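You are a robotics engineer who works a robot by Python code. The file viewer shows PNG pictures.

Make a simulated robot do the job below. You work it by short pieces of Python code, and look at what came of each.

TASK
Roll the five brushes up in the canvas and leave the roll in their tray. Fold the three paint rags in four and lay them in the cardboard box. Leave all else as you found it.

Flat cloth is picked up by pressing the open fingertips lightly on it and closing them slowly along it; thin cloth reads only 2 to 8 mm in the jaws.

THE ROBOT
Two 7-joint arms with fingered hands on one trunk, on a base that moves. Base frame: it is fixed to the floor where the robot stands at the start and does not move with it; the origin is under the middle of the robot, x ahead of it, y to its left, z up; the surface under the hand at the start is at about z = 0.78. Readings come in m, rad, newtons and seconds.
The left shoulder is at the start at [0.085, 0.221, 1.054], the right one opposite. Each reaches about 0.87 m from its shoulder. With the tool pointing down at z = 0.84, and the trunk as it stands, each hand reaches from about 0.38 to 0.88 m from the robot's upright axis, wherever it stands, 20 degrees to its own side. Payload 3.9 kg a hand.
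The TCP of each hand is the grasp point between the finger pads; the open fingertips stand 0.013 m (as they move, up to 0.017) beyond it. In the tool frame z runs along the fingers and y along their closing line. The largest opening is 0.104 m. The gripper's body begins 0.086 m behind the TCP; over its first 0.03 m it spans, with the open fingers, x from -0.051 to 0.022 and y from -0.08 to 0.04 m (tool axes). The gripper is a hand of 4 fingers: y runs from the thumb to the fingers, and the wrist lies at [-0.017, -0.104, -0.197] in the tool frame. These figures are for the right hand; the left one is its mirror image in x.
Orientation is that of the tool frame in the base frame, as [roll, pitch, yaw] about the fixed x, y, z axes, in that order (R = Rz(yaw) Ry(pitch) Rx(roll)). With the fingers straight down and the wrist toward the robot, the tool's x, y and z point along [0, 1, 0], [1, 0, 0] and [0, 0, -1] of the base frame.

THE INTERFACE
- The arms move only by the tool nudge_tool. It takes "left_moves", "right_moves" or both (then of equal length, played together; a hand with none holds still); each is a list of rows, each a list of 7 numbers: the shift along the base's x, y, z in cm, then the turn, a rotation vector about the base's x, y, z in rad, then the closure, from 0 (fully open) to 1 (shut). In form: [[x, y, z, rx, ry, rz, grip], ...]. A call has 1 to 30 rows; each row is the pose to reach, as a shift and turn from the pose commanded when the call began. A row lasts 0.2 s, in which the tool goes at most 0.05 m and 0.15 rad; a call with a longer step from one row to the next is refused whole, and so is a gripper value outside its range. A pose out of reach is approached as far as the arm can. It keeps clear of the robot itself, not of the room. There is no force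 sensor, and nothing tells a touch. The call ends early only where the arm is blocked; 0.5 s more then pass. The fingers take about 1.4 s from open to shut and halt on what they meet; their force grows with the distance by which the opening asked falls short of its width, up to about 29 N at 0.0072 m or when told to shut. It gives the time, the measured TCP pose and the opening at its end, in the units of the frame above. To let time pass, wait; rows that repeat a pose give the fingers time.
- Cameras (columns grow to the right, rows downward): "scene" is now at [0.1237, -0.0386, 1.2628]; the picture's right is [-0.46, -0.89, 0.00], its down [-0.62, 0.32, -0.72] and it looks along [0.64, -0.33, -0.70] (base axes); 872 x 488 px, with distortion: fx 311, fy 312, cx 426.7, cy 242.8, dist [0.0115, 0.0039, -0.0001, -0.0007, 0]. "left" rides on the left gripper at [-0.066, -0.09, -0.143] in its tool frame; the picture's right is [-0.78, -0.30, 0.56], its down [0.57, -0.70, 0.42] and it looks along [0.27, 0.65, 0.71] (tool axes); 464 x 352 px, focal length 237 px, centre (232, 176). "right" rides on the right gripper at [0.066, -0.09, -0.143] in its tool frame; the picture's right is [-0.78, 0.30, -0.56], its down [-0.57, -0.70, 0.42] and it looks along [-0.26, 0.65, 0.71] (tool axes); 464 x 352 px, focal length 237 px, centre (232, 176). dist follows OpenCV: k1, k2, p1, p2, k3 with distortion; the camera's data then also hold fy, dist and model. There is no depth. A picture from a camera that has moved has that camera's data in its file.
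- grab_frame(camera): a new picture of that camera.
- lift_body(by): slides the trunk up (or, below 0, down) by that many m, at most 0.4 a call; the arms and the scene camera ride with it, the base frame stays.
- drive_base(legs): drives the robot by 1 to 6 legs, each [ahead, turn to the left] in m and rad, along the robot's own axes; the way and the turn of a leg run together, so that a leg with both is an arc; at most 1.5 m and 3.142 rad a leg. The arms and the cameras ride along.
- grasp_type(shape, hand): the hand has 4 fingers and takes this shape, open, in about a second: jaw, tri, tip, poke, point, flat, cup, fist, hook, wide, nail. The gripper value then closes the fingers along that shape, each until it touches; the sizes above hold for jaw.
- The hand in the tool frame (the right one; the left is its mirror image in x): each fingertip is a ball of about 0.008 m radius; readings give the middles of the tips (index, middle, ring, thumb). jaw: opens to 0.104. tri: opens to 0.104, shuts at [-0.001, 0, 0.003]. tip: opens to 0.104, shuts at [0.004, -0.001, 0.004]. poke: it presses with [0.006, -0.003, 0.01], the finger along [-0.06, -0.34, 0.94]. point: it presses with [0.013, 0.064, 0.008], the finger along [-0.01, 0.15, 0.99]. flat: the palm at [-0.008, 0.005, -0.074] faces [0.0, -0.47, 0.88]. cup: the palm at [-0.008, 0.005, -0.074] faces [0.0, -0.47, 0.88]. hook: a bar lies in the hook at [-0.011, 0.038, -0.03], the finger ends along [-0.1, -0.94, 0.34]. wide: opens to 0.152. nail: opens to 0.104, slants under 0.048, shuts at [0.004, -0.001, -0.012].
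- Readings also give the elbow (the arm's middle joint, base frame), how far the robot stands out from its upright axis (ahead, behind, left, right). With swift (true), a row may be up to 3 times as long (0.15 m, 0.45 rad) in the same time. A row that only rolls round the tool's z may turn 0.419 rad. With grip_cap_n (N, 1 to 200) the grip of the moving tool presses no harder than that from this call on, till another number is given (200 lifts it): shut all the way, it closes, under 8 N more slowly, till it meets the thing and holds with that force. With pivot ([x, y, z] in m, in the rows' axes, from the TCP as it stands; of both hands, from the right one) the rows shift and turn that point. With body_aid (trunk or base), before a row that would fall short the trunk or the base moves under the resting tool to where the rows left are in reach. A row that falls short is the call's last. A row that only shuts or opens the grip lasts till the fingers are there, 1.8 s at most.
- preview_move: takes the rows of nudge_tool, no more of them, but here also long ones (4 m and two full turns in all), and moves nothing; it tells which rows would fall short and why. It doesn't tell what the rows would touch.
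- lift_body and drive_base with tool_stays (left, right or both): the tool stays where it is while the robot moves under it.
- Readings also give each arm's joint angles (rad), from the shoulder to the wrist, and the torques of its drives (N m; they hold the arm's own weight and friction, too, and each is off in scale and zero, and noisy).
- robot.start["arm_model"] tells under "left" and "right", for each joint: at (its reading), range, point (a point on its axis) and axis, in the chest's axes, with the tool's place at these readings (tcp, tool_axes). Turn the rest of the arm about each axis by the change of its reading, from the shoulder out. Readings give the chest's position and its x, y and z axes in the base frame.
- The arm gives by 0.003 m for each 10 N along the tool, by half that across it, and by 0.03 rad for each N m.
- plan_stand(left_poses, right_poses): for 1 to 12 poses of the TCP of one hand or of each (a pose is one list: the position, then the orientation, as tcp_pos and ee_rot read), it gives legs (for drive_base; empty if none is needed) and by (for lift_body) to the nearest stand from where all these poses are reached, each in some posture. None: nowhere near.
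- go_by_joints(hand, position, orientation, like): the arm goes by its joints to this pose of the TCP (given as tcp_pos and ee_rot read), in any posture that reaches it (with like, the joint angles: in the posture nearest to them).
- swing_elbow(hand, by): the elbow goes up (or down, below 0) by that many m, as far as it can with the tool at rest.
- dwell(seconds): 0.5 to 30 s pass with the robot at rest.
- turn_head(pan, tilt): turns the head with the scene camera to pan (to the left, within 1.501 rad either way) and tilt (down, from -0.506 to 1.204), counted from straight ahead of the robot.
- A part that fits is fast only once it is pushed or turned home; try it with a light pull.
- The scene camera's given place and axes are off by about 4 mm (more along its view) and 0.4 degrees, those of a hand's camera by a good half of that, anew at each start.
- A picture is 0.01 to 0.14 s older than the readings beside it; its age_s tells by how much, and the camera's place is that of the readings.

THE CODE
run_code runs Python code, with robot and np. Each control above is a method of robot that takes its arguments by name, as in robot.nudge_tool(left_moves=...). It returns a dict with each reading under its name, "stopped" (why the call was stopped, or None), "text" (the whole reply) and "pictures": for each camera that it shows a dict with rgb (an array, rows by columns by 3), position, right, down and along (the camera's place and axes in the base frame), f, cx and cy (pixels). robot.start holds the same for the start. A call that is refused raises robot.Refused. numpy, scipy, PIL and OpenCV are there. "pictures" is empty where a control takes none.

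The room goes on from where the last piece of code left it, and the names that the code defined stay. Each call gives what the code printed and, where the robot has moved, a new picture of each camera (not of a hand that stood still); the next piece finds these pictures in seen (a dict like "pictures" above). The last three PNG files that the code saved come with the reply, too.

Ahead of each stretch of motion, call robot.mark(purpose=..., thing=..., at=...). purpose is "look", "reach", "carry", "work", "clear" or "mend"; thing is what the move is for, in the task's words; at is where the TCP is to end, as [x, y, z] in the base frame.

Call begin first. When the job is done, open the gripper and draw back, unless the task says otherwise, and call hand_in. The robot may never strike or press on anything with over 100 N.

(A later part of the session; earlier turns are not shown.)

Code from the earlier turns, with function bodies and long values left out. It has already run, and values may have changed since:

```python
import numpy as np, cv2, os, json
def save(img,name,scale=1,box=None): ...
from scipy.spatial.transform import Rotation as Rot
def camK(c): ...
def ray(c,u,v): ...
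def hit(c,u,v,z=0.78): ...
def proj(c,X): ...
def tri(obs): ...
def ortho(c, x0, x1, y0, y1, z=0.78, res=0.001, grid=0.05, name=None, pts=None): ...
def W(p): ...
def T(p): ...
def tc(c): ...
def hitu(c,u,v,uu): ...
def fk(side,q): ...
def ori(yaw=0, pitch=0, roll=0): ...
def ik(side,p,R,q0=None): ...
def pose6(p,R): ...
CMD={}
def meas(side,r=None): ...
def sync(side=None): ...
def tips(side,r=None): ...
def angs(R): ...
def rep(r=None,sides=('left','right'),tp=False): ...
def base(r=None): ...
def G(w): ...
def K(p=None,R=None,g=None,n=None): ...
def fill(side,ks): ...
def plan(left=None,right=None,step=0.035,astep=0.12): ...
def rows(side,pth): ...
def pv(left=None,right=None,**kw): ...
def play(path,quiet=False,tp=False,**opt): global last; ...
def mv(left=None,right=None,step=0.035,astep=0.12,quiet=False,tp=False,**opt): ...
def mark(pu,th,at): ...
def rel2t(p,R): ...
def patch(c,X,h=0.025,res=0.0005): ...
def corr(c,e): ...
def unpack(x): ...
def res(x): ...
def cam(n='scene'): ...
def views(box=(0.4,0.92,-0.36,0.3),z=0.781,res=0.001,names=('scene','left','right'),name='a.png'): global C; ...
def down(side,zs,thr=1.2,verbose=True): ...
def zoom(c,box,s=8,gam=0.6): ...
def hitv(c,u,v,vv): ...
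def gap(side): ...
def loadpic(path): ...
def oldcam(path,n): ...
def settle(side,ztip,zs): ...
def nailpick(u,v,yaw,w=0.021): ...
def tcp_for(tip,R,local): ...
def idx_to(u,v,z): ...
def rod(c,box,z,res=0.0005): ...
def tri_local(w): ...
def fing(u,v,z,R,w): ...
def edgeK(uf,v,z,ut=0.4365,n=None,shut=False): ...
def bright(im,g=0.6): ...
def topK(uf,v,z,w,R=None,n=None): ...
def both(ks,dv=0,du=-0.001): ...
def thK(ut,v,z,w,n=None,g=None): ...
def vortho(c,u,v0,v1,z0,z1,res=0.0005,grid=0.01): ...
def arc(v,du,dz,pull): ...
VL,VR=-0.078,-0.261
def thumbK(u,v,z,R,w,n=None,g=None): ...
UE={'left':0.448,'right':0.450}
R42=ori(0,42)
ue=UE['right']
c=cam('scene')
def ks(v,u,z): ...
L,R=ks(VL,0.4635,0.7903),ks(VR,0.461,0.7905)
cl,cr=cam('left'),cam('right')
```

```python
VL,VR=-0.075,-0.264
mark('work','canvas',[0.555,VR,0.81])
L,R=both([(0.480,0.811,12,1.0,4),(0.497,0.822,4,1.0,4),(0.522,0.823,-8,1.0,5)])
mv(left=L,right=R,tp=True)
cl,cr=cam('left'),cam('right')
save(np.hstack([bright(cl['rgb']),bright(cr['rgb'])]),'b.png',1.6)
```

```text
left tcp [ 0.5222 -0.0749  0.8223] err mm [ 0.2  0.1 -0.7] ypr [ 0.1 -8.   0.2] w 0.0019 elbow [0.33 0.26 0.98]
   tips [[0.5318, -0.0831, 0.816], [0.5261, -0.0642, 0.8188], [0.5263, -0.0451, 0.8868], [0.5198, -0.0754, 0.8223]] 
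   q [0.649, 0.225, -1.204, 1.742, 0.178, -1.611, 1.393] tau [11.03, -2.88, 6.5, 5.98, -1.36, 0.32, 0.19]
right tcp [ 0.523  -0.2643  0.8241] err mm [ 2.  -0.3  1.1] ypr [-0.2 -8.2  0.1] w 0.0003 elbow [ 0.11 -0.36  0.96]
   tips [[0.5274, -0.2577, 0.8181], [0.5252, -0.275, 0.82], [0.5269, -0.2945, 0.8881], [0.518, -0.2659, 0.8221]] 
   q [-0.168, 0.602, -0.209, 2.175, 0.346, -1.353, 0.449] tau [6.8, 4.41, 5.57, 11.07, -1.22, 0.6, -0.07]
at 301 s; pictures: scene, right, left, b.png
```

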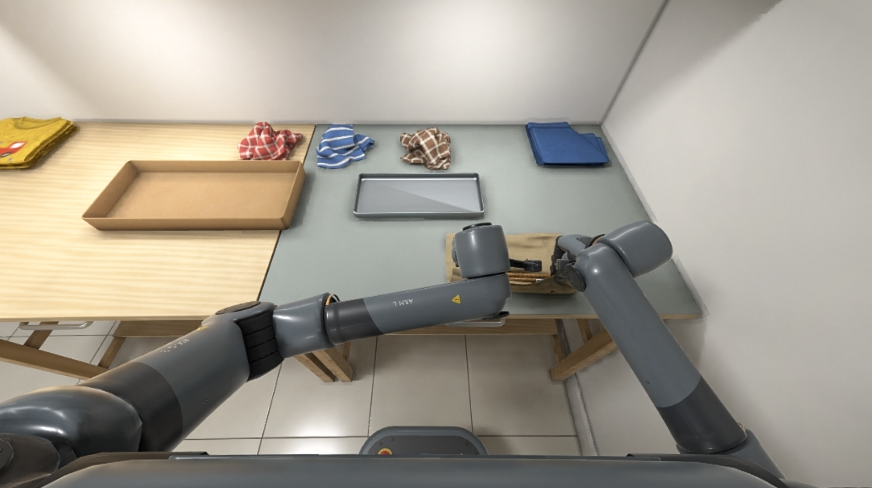

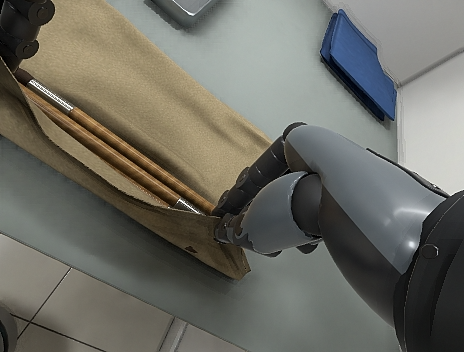

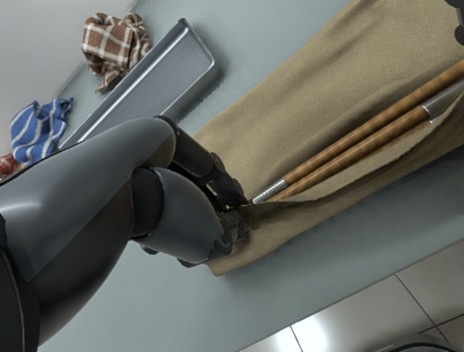

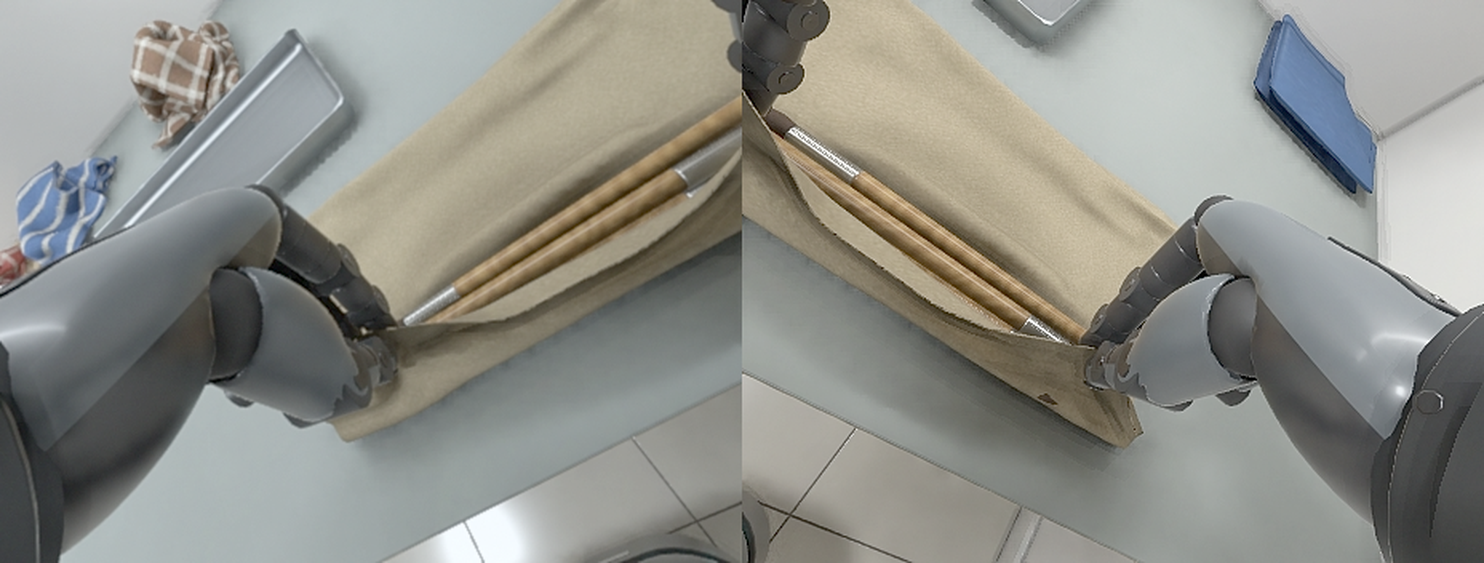

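```python
a=ortho(cl,0.46,0.62,-0.18,0.0,0.795,0.0004,0.02,pts=list(tips('left')[[0,1,3]]))
b=ortho(cr,0.46,0.62,-0.34,-0.16,0.795,0.0004,0.02,pts=list(tips('right')[[0,1,3]]))
save(np.hstack([bright(a),bright(b)]),'a.png',1.6)
save(zoom(cr,(0,60,280,300),5),'b.png')
```

```text
at 301 s; pictures: a.png, b.png
```

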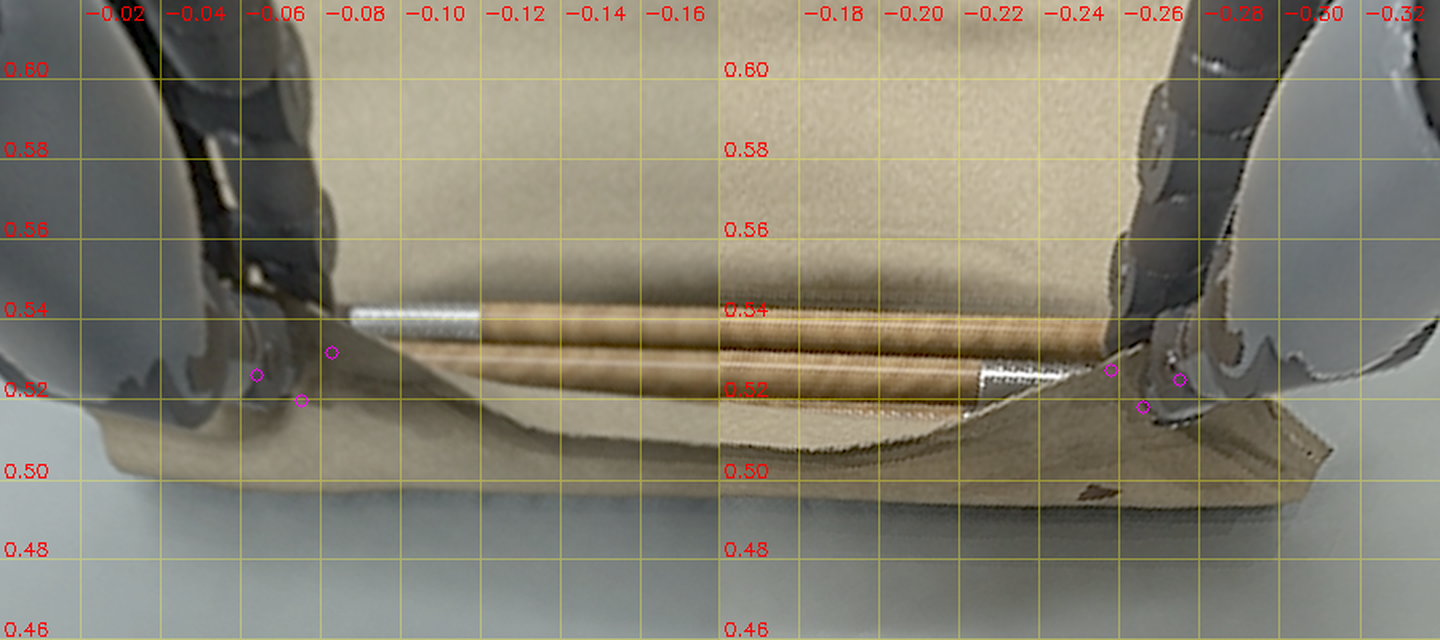

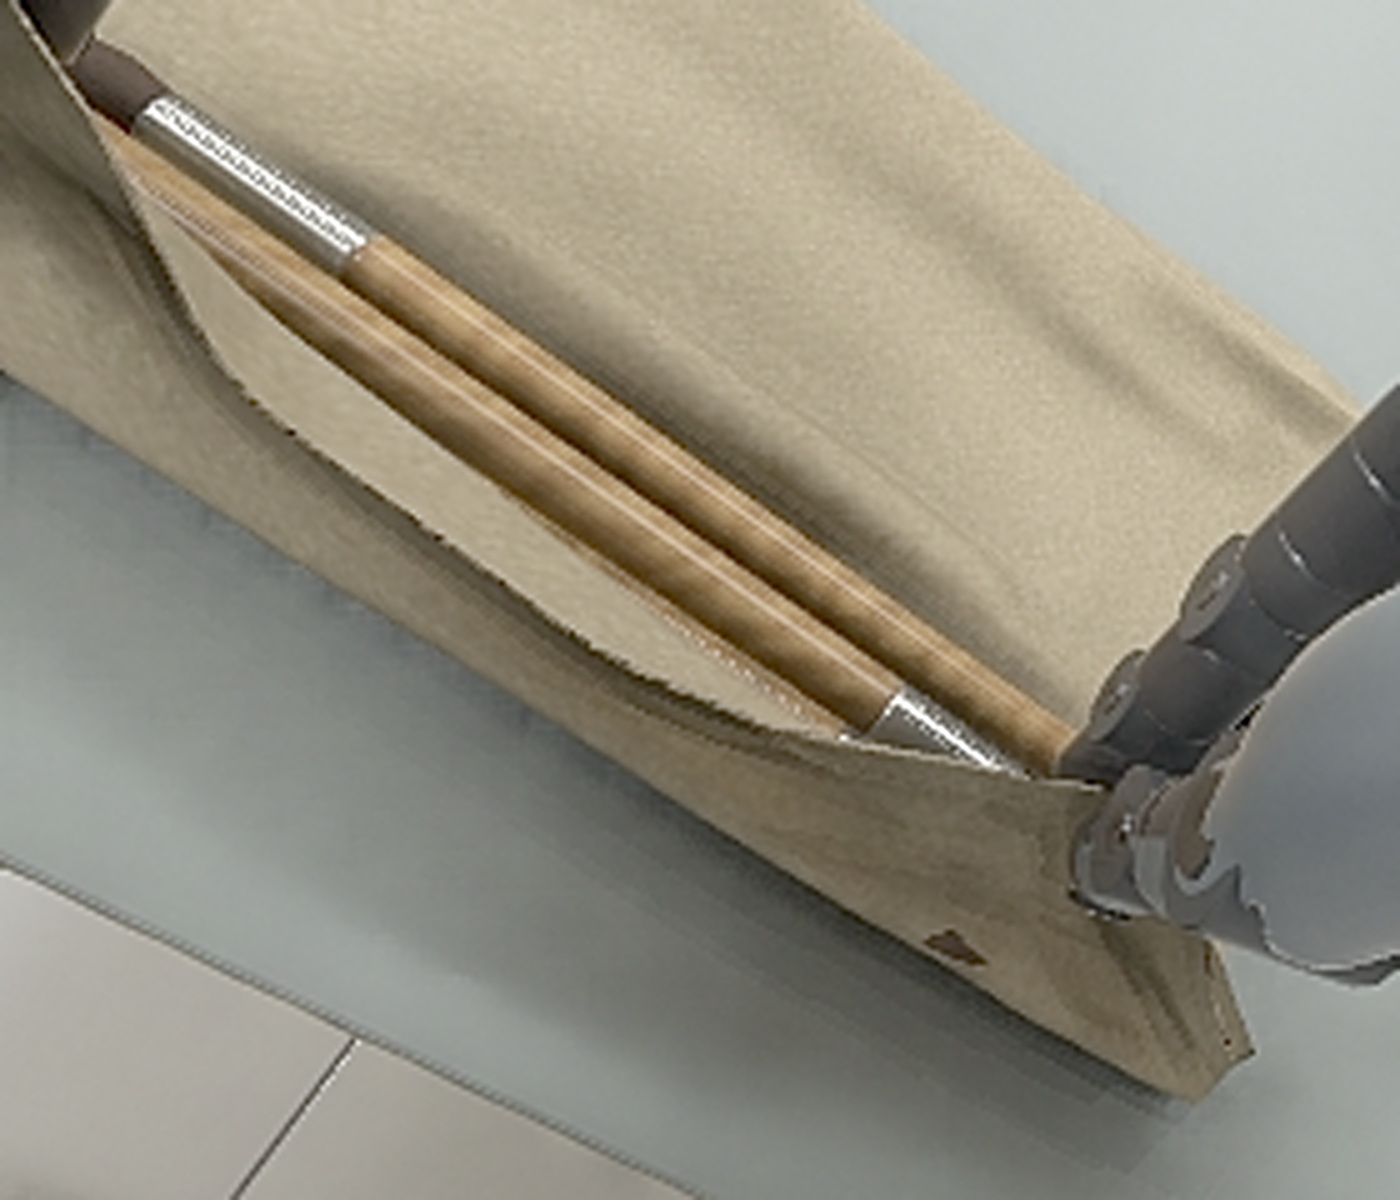

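```python
VL,VR=-0.071,-0.268
L,R=both([(0.540,0.822,-22,1.0,5),(0.556,0.816,-38,1.0,5)])
o=pv(left=L,right=R)
mv(left=L,right=R,tp=True)
cl,cr=cam('left'),cam('right')
a=ortho(cl,0.46,0.62,-0.18,0.0,0.795,0.0004,0.02,pts=list(tips('left')[[0,1,3]]))
b=ortho(cr,0.46,0.62,-0.34,-0.16,0.795,0.0004,0.02,pts=list(tips('right')[[0,1,3]]))
save(np.hstack([bright(a),bright(b)]),'a.png',1.6)
save(np.hstack([bright(cl['rgb']),bright(cr['rgb'])]),'b.png',1.6)
```

```text
every row is in reach
left fingertips at the last pose, as now bent (base frame): [[0.53, -0.202, 0.806], [0.53, -0.183, 0.812], [0.567, -0.172, 0.869], [0.524, -0.194, 0.817]]
right fingertips at the last pose, as now bent (base frame): [[0.485, -0.378, 0.81], [0.48, -0.395, 0.812], [0.511, -0.422, 0.87], [0.477, -0.384, 0.817]]
left tcp [ 0.5545 -0.0728  0.8155] err mm [-1.5 -1.8 -0.5] ypr [ -0.  -37.7   0.1] w 0.0019 elbow [0.38 0.22 1.04]
   tips [[0.5597, -0.081, 0.8052], [0.5562, -0.0621, 0.8105], [0.5901, -0.0429, 0.8694], [0.5536, -0.0739, 0.8161]] 
   q [0.902, 0.129, -1.023, 1.304, 0.845, -1.632, 1.154] tau [14.73, -0.73, 7.17, 4.97, -0.81, 0.06, 0.1]
right tcp [ 0.5563 -0.2686  0.8169] err mm [ 1.3 -0.6  0.9] ypr [ -0.1 -37.7   0.2] w 0.0003 elbow [ 0.25 -0.35  0.98]
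   tips [[0.5582, -0.2623, 0.8092], [0.5553, -0.279, 0.8122], [0.5913, -0.2989, 0.8706], [0.5514, -0.2685, 0.8169]] 
   q [0.312, 0.588, -0.284, 1.689, 0.672, -1.805, 0.408] tau [13.22, 5.42, 6.32, 9.46, -1.17, 0.13, -0.15]
at 305 s; pictures: scene, right, left, a.png, b.png
```

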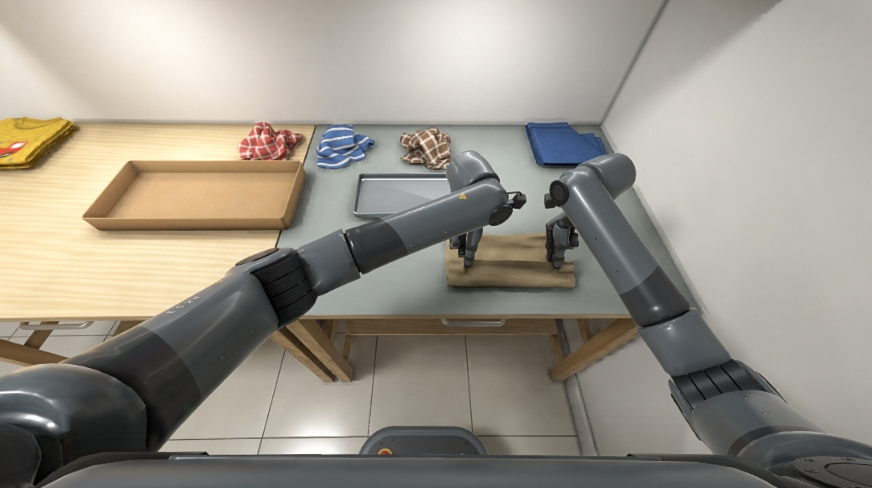

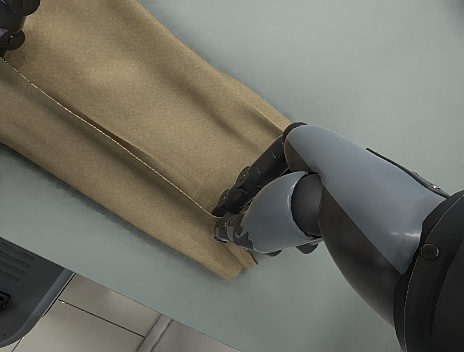

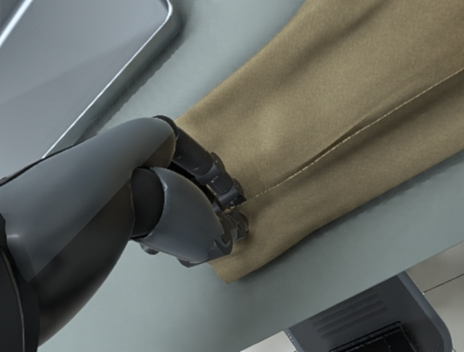

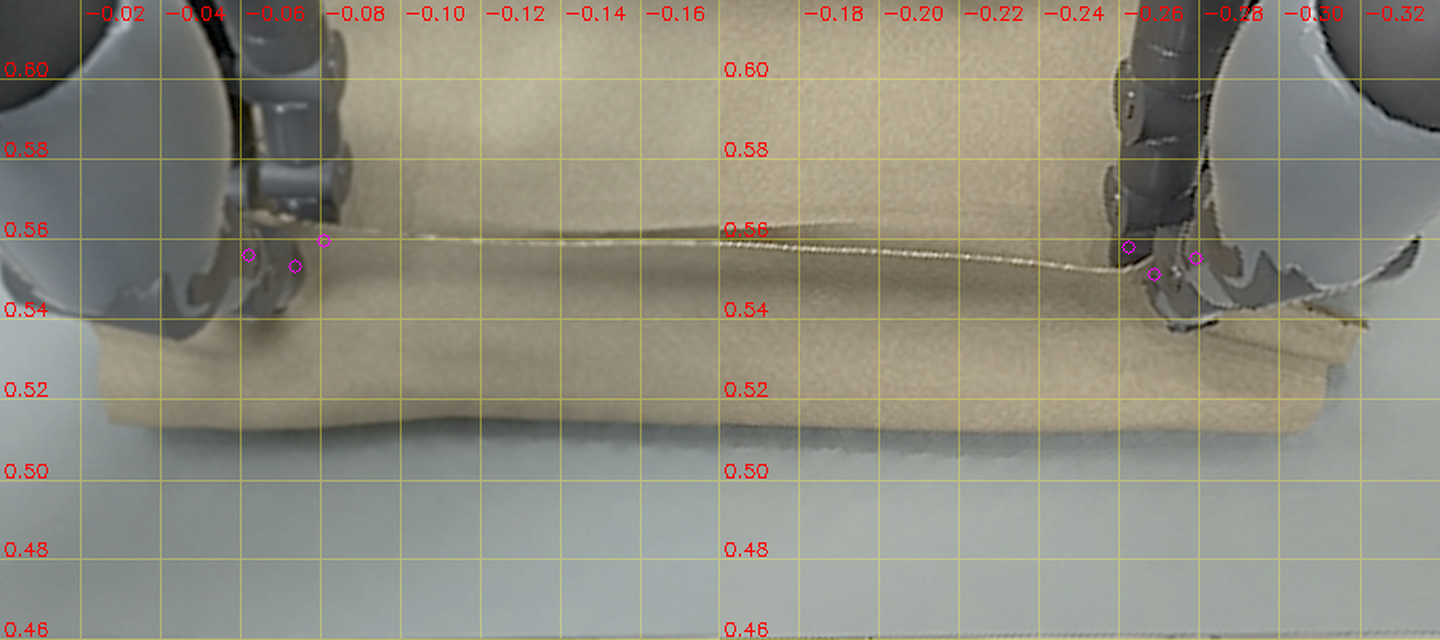

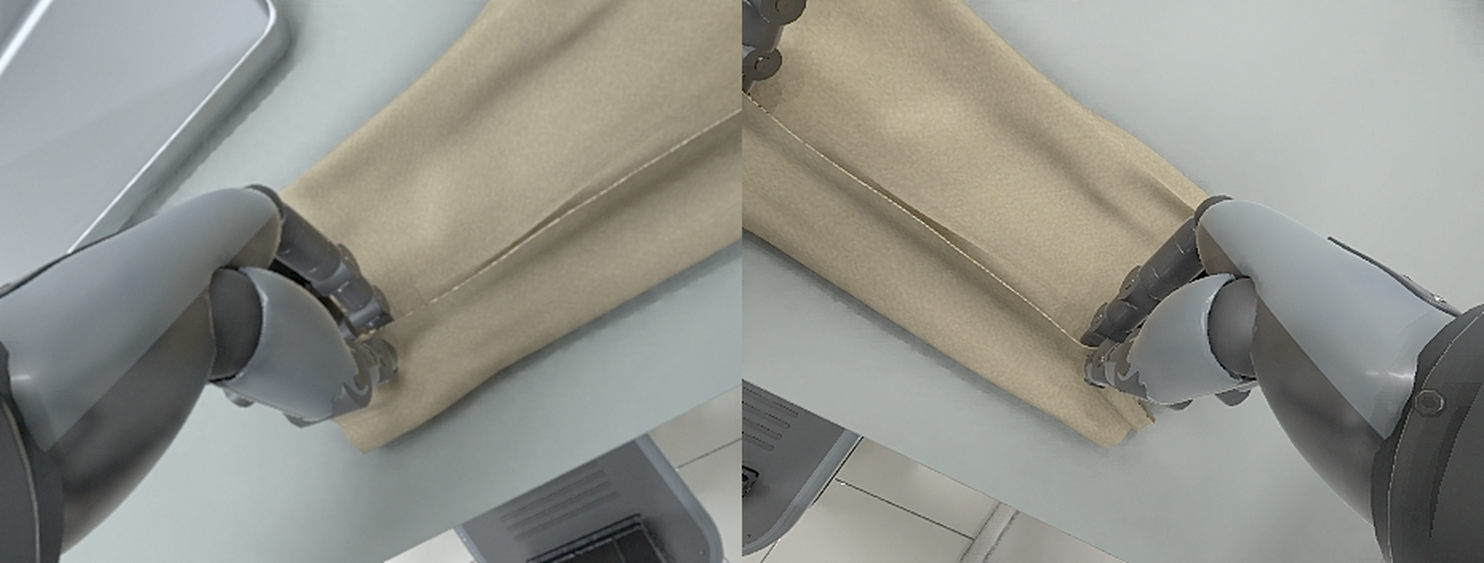

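```python
L,R=both([(0.568,0.808,-50,1.0,4)])
o=pv(left=L,right=R)
mv(left=L,right=R,tp=True)
cl,cr=cam('left'),cam('right')
a=ortho(cl,0.48,0.64,-0.18,0.0,0.790,0.0004,0.02,pts=list(tips('left')[[0,1,3]]))
b=ortho(cr,0.48,0.64,-0.34,-0.16,0.790,0.0004,0.02,pts=list(tips('right')[[0,1,3]]))
save(np.hstack([bright(a),bright(b)]),'a.png',1.6)
save(np.hstack([bright(cl['rgb']),bright(cr['rgb'])]),'b.png',1.6)
c=cam('scene'); save(zoom(c,(420,220,610,330),6),'c.png')
```

```text
every row is in reach
left fingertips at the last pose, as now bent (base frame): [[0.54, -0.204, 0.797], [0.541, -0.185, 0.803], [0.589, -0.177, 0.853], [0.537, -0.197, 0.808]]
right fingertips at the last pose, as now bent (base frame): [[0.496, -0.381, 0.801], [0.49, -0.398, 0.804], [0.533, -0.427, 0.854], [0.49, -0.386, 0.81]]
left tcp [ 0.5672 -0.0702  0.8065] err mm [-0.8  0.8 -1.5] ypr [ -0.1 -50.3   0.1] w 0.0019 elbow [0.39 0.17 1.07]
   tips [[0.5701, -0.0785, 0.7954], [0.5678, -0.0595, 0.8013], [0.6138, -0.0403, 0.8514], [0.5665, -0.0713, 0.8073]] 
   q [1.038, -0.016, -0.958, 0.885, 1.035, -1.639, 0.955] tau [15.53, 1.15, 5.52, 4.71, -0.74, -0.01, 0.15]
right tcp [ 0.569  -0.2677  0.8091] err mm [2.  0.3 1.1] ypr [  0.1 -50.    0.2] w 0.0003 elbow [ 0.3  -0.32  1.  ]
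   tips [[0.5699, -0.2607, 0.8009], [0.5671, -0.2781, 0.8047], [0.6149, -0.2977, 0.8541], [0.5642, -0.2676, 0.8102]] 
   q [0.504, 0.545, -0.351, 1.379, 0.754, -1.902, 0.356] tau [14.91, 6.82, 5.94, 9.07, -1.08, 0.0, -0.16]
at 310 s; pictures: scene, right, left, a.png, b.png, c.png
```

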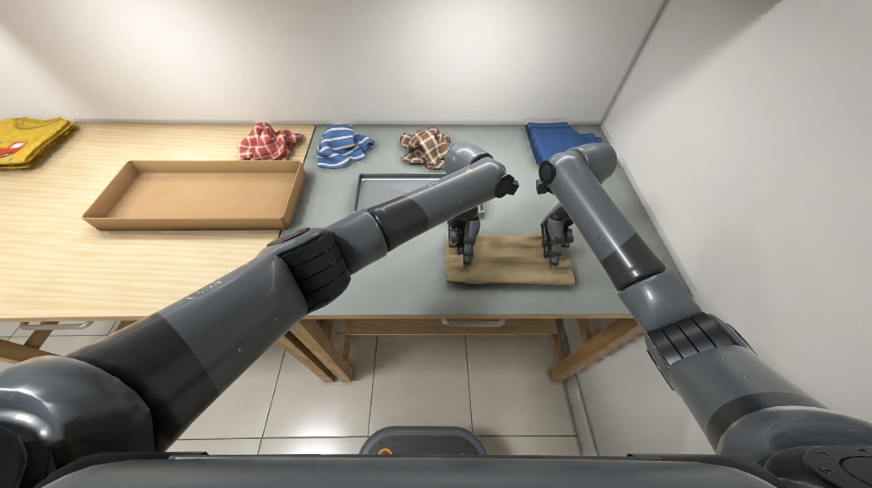

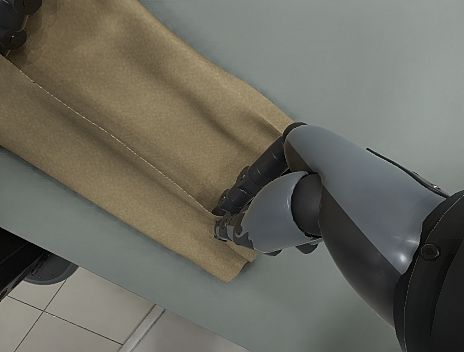

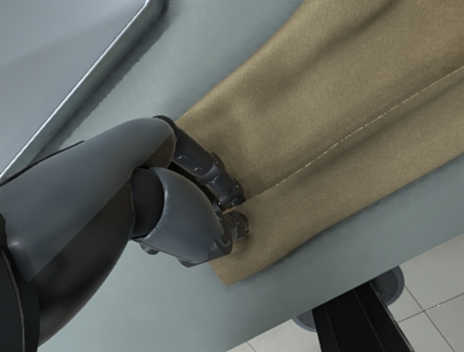

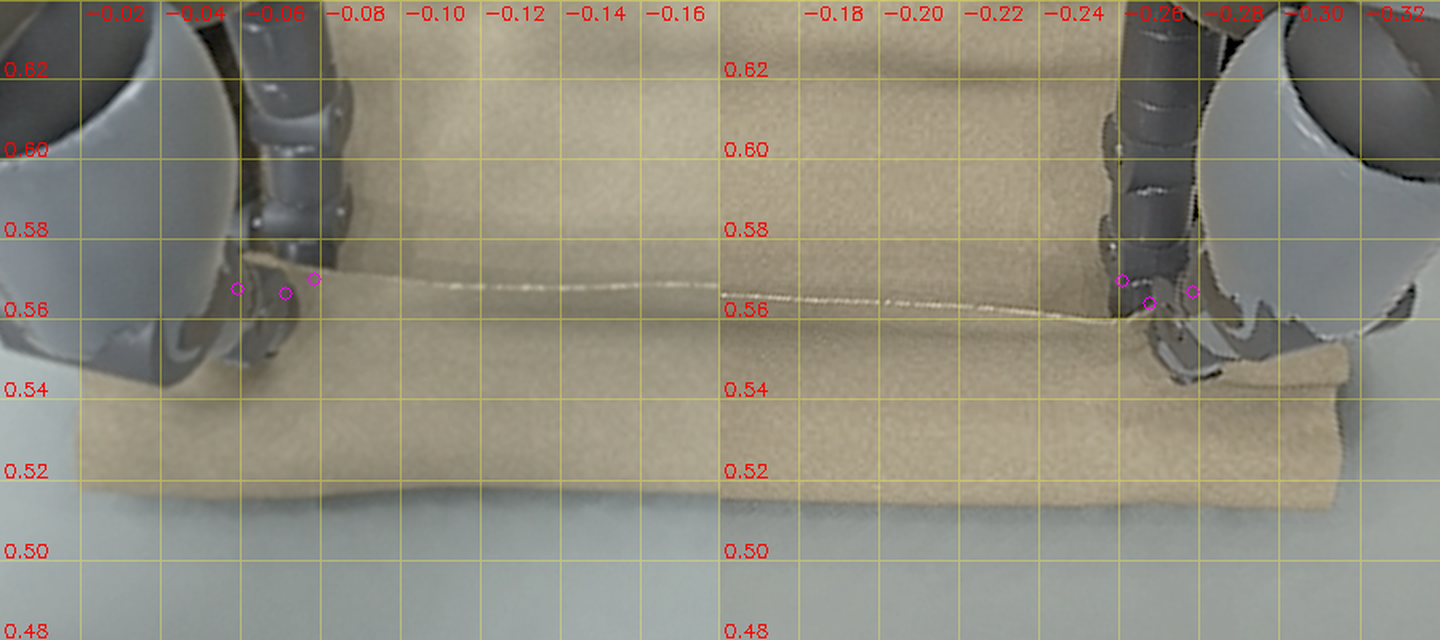

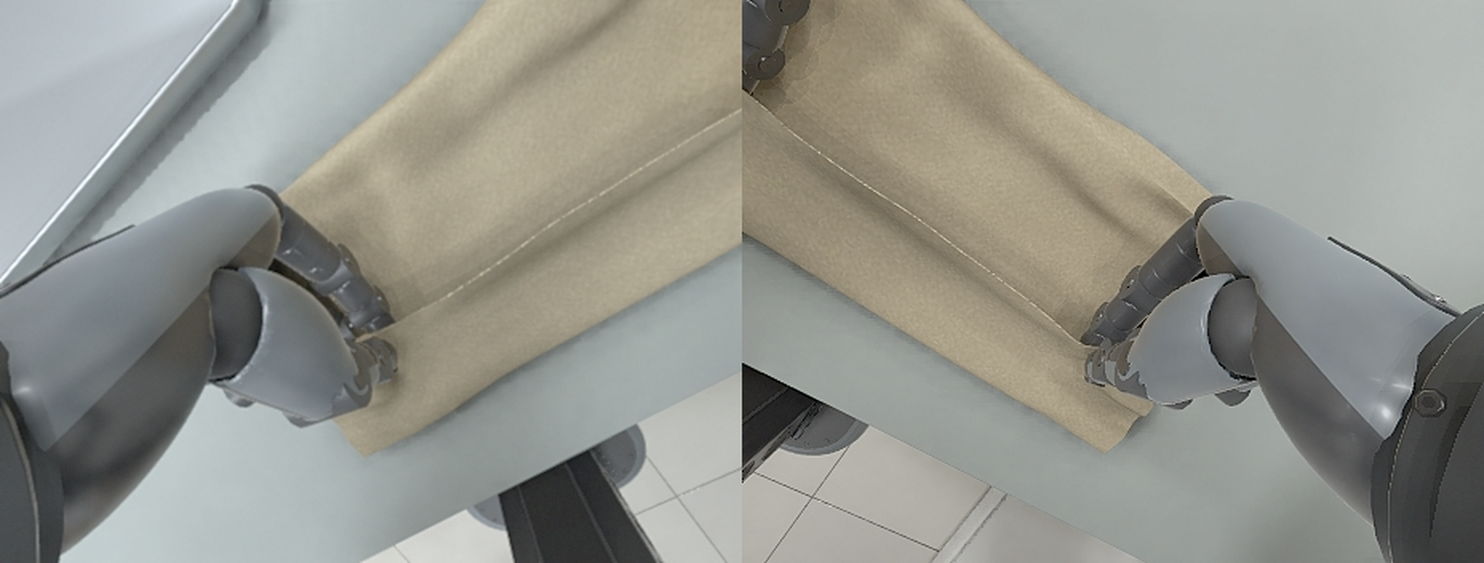

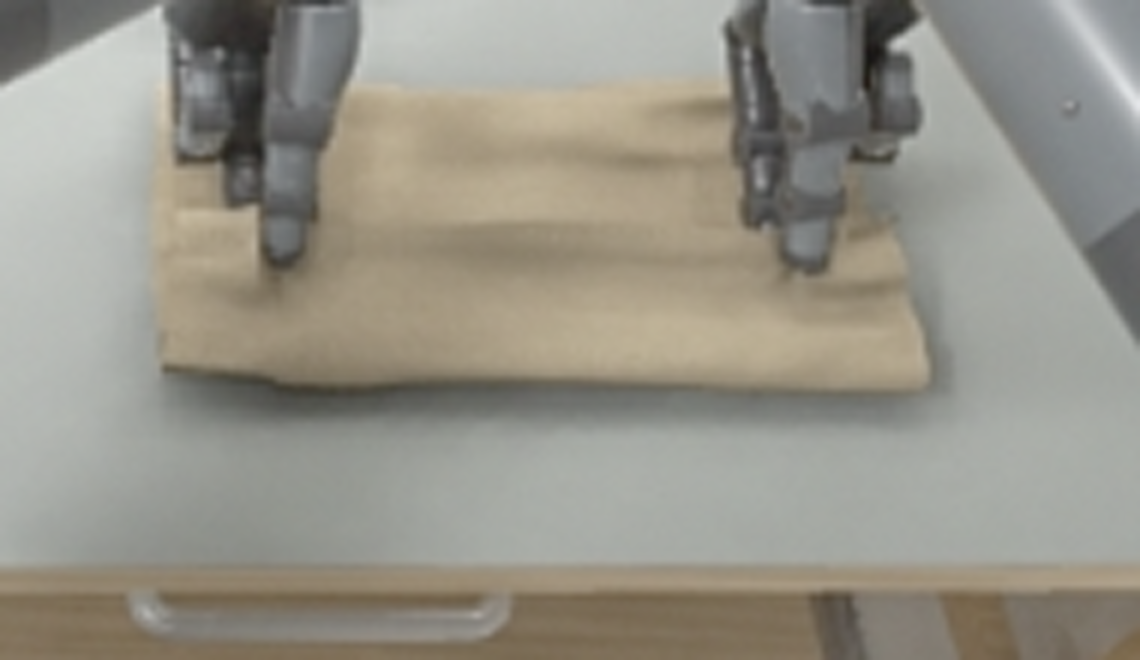

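```python
VL,VR=-0.078,-0.262
R50=ori(0,-50)
def ks(v0,v):
    return [K([0.567,v0,0.8085],R50,G(0.010),3),K([0.588,v0,0.8085],R50,G(0.010),3),K([0.595,v0,0.822],ori(0,-42),G(0.02),2),K([0.56,v,0.838],ori(0,-10),G(0.05),5),K([0.545,v,0.83],ori(0,8),G(0.056),3)]
mark('work','canvas',[0.545,VR,0.83])
mv(left=ks(-0.071,VL),right=ks(-0.268,VR))
cl,cr=cam('left'),cam('right')
a=ortho(cl,0.48,0.64,-0.18,0.0,0.790,0.0004,0.02,pts=list(tips('left')[[0,1,3]]))
b=ortho(cr,0.48,0.64,-0.34,-0.16,0.790,0.0004,0.02,pts=list(tips('right')[[0,1,3]]))
save(np.hstack([bright(a),bright(b)]),'a.png',1.6)
save(np.hstack([bright(cl['rgb']),bright(cr['rgb'])]),'b.png',1.6)
```

```text
left tcp [ 0.5444 -0.077   0.8286] err mm [-0.6  1.  -1.4] ypr [0.1 8.1 0.1] w 0.0546 elbow [0.37 0.28 1.02]
right tcp [ 0.5469 -0.2634  0.8296] err mm [ 1.9 -1.4 -0.4] ypr [-0.1  8.1  0.2] w 0.0541 elbow [ 0.08 -0.34  0.96]
at 315 s; pictures: scene, right, left, a.png, b.png
```

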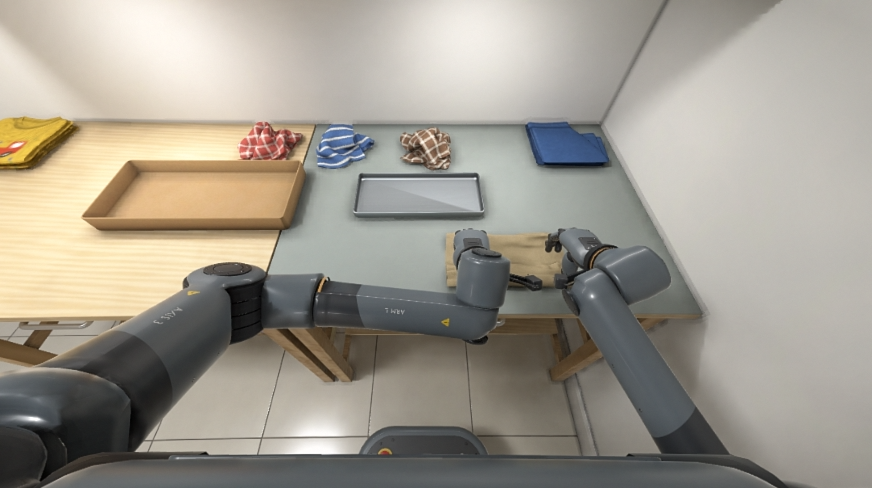

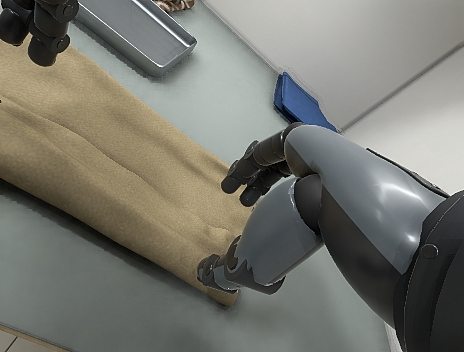

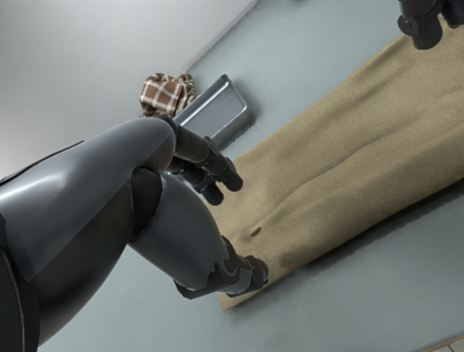

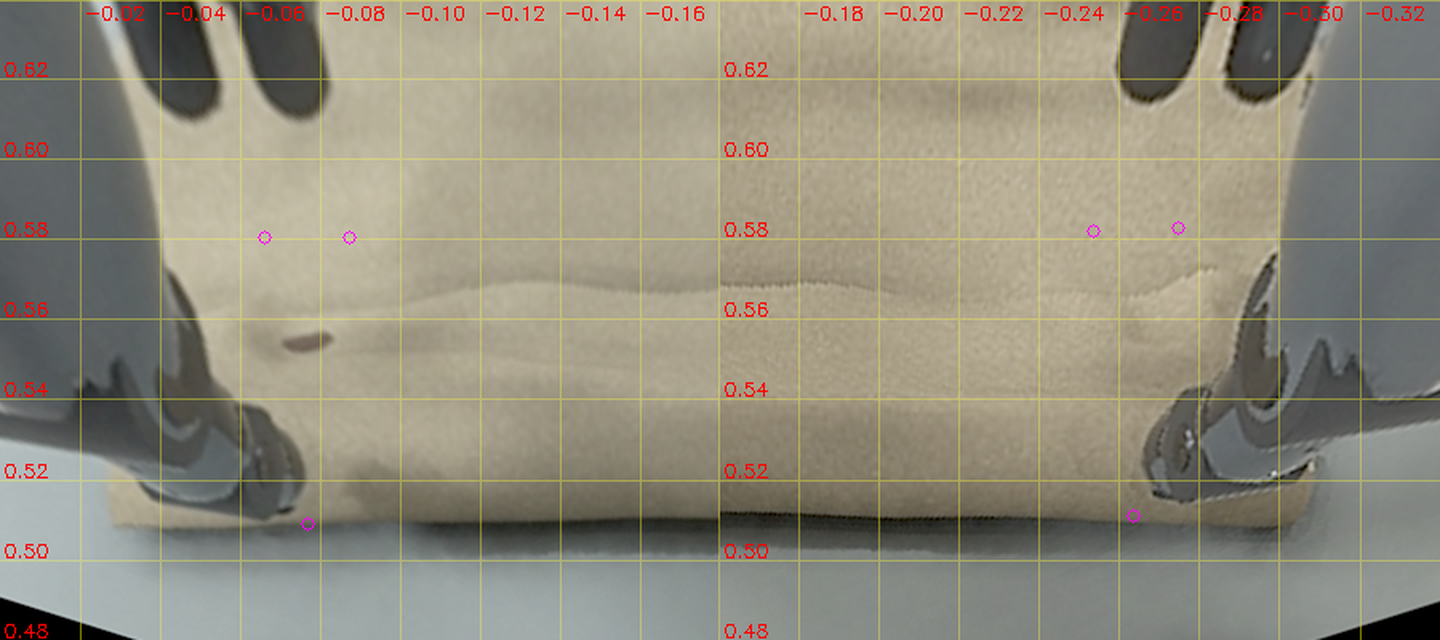

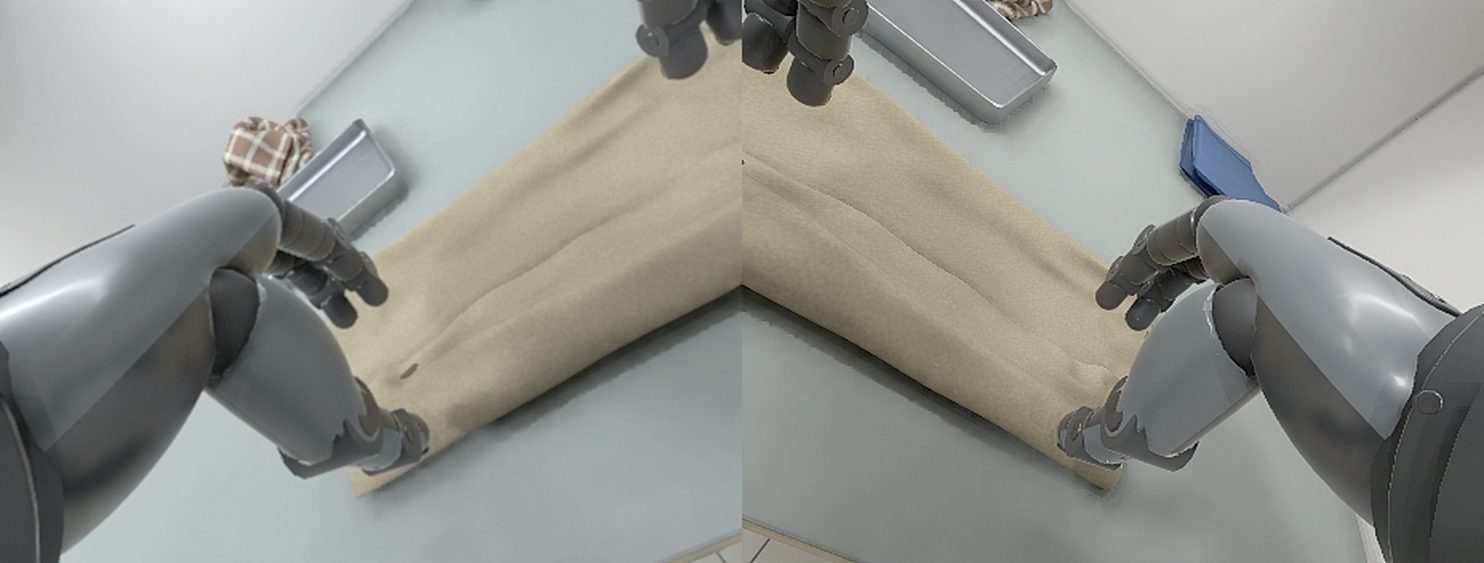

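```python
VL,VR=-0.091,-0.238
YAW={'left':-11,'right':11}
def Rp(s,p): return Rot.from_euler('y',-p,degrees=True).as_matrix()@ori(YAW[s],0)
def fK(s,uf,v,z,p,w,n=None,g=None):
    R_=Rp(s,p);q=np.array([uf,0,z])-R_@tri_local(w);q[1]=v
    return K(q,R_,G(w) if g is None else g,n)
def ks(s,v,uf,dz):
    return [fK(s,uf,v,0.812,0,0.058,3),fK(s,uf,v,0.7898+dz,0,0.058,5),fK(s,uf-0.003,v,0.7898+dz,0,0.029,8),K(n=2)]
L,R=ks('left',VL,0.5700,0.0005),ks('right',VR,0.5675,-0.0003)
o=pv(left=L,right=R)
```

```text
every row is in reach
left fingertips at the last pose, as now bent (base frame): [[0.54, -0.234, 0.79], [0.548, -0.215, 0.79], [0.516, -0.18, 0.848], [0.478, -0.196, 0.791]]
right fingertips at the last pose, as now bent (base frame): [[0.513, -0.344, 0.79], [0.513, -0.365, 0.79], [0.469, -0.382, 0.848], [0.44, -0.351, 0.791]]
at 315 s; pictures: scene
```

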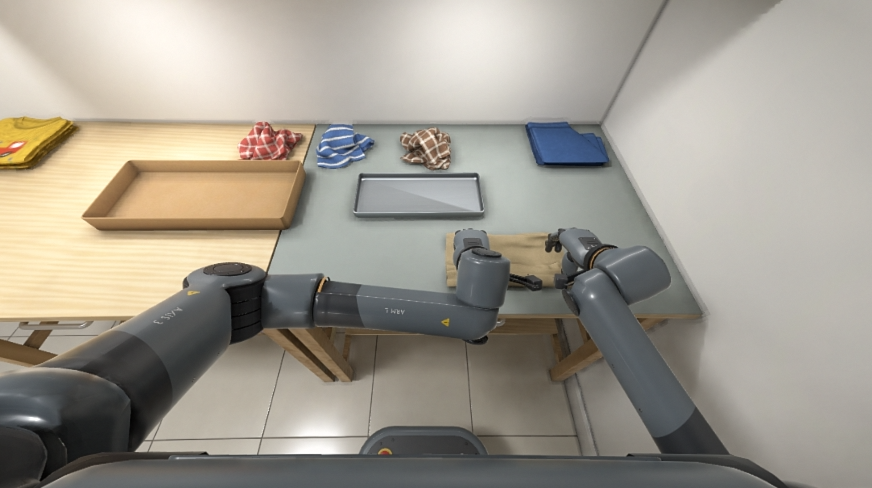

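```python
def look2(u0=0.48,u1=0.64,z=0.79,raw=True):
    global cl,cr
    cl,cr=cam('left'),cam('right')
    a=ortho(cl,u0,u1,-0.175,0.0,z,0.0004,0.02,pts=list(tips('left')[[0,1,3]]))
    b=ortho(cr,u0,u1,-0.33,-0.155,z,0.0004,0.02,pts=list(tips('right')[[0,1,3]]))
    save(np.hstack([bright(a),bright(b)]),'a.png',1.6)
    if raw: save(np.hstack([bright(cl['rgb']),bright(cr['rgb'])]),'b.png',1.6)
mark('work','canvas',R[2]['p'])
mv(left=L,right=R,tp=True,grip_cap_n=8)
look2()
```

```text
left tcp [ 0.5443 -0.0923  0.7954] err mm [-0.6 -1.3  1.1] ypr [-10.9   0.1  -0.1] w 0.0286 elbow [0.37 0.28 1.03]
   tips [[0.5646, -0.1047, 0.7918], [0.5655, -0.0857, 0.7922], [0.5448, -0.0617, 0.8568], [0.527, -0.0895, 0.7933]] 
   q [0.857, 0.335, -1.457, 1.686, 0.213, -1.318, 1.508] tau [10.69, 0.41, 7.46, 3.74, -0.88, -0.03, 0.16]
right tcp [ 0.5435 -0.2382  0.7986] err mm [ 1.1 -0.2  5.1] ypr [11.   0.   0.2] w 0.0251 elbow [ 0.11 -0.37  0.97]
   tips [[0.5617, -0.2247, 0.7953], [0.564, -0.246, 0.7953], [0.543, -0.2682, 0.8612], [0.5268, -0.241, 0.7965]] 
   q [-0.178, 0.649, -0.295, 2.1, 0.361, -1.058, 0.332] tau [5.4, 4.59, 4.69, 7.78, -0.89, 0.29, -0.23]
at 319 s; pictures: scene, right, left, a.png, b.png
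```

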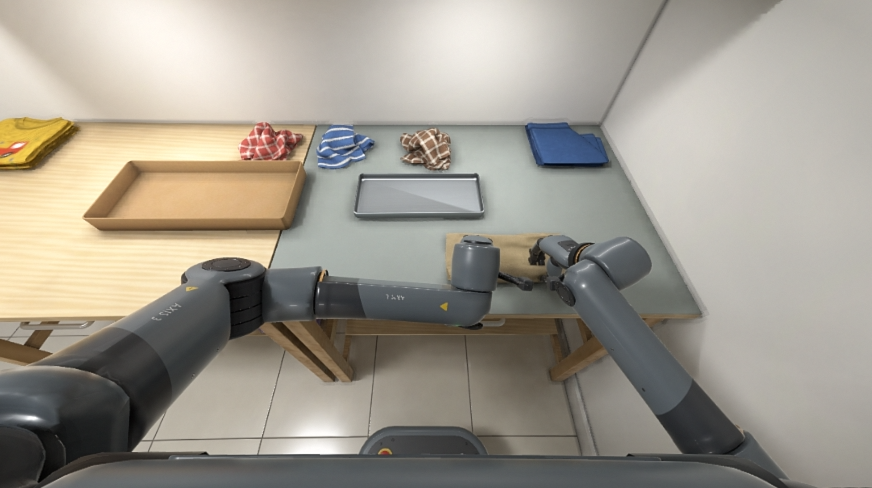

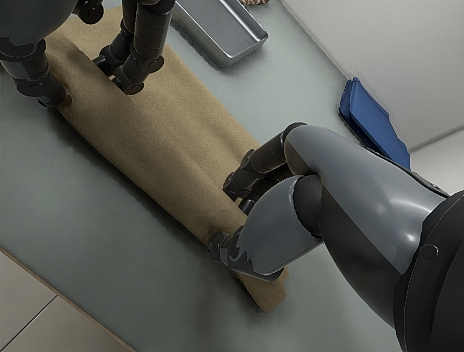

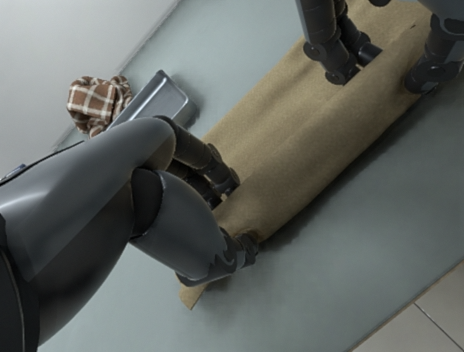

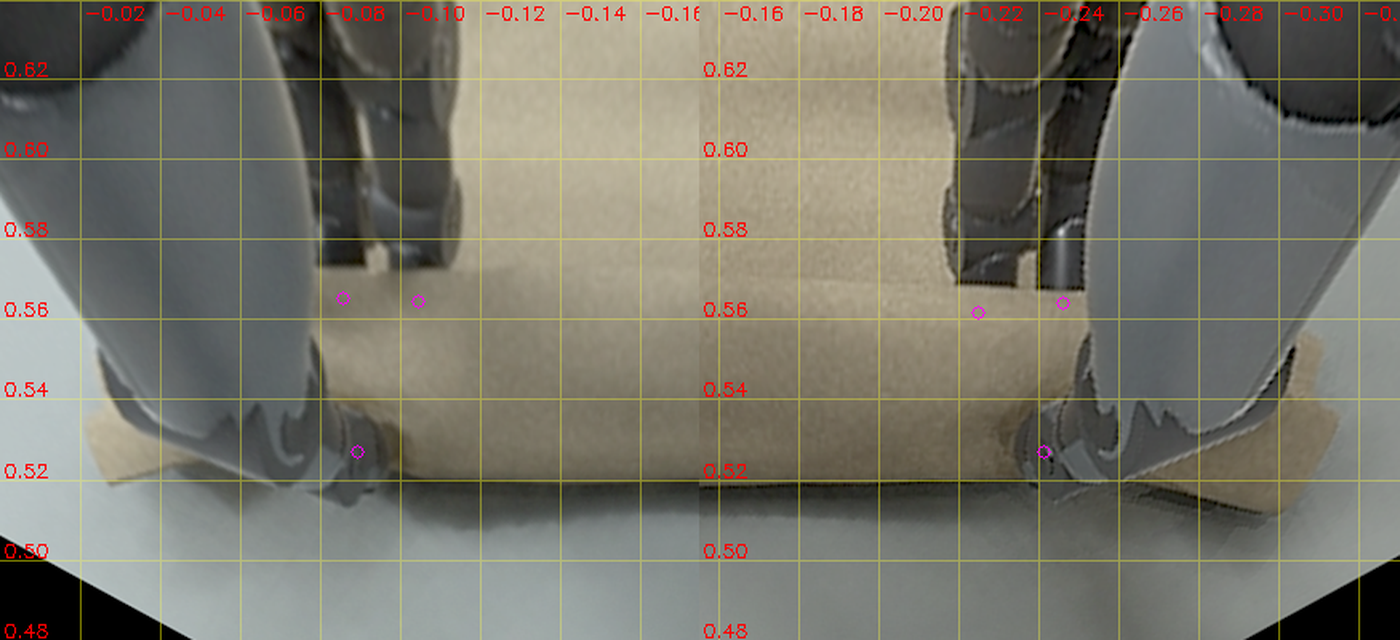

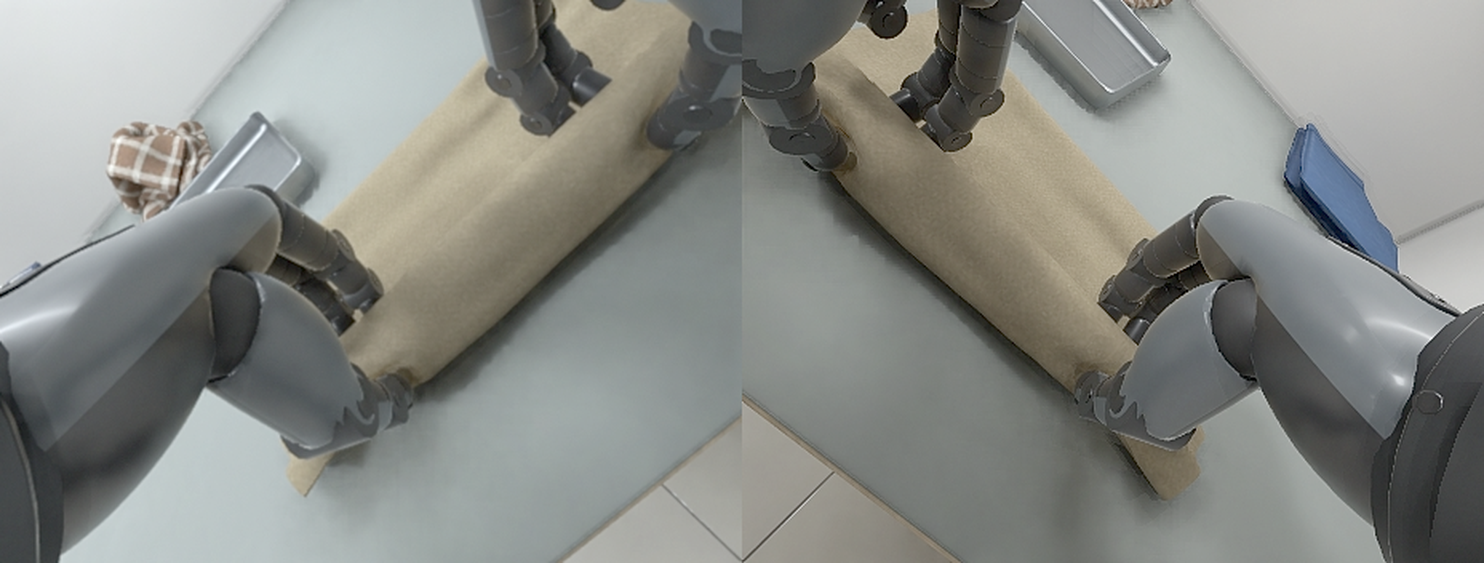

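```python
def ks(s,v,u0):
    g=CMD[s][2]
    return [K([u0+0.002,v,0.8005],Rp(s,-10),g,2),K([u0+0.006,v,0.806],Rp(s,-32),g,4),K([u0+0.012,v,0.810],Rp(s,-55),g,4)]
L,R=ks('left',VL,0.545),ks('right',VR,0.5425)
o=pv(left=L,right=R)
if 'every row' in o['text']:
    mv(left=L,right=R,tp=True)
    look2()
    c=cam('scene'); save(zoom(c,(420,220,610,330),6),'c.png')
```

```text
every row is in reach
left fingertips at the last pose, as now bent (base frame): [[0.527, -0.227, 0.792], [0.532, -0.208, 0.79], [0.573, -0.193, 0.842], [0.51, -0.206, 0.824]]
right fingertips at the last pose, as now bent (base frame): [[0.499, -0.345, 0.794], [0.496, -0.364, 0.791], [0.526, -0.395, 0.843], [0.475, -0.356, 0.825]]
left tcp [ 0.5573 -0.0919  0.8111] err mm [ 0.3 -0.9  1.1] ypr [ -6.4 -54.2  -9.2] w 0.0252 elbow [0.4  0.17 1.09]
   tips [[0.5653, -0.105, 0.7933], [0.5659, -0.0841, 0.7938], [0.6013, -0.061, 0.8436], [0.5437, -0.0885, 0.8256]] 
   q [1.129, -0.016, -1.058, 0.785, 1.316, -1.531, 0.777] tau [12.13, -0.57, 4.56, 4.02, 0.31, -0.26, 0.19]
right tcp [ 0.5567 -0.2374  0.8118] err mm [2.2 0.6 1.8] ypr [  6.5 -54.4   8.8] w 0.0214 elbow [ 0.32 -0.33  1.02]
   tips [[0.5634, -0.2261, 0.7958], [0.565, -0.2442, 0.7943], [0.6012, -0.2672, 0.8451], [0.5443, -0.2409, 0.8253]] 
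   q [0.56, 0.611, -0.469, 1.363, 1.019, -1.883, 0.318] tau [13.15, 6.04, 5.43, 7.41, -0.56, -0.26, -0.11]
at 324 s; pictures: scene, right, left, a.png, b.png, c.png
```

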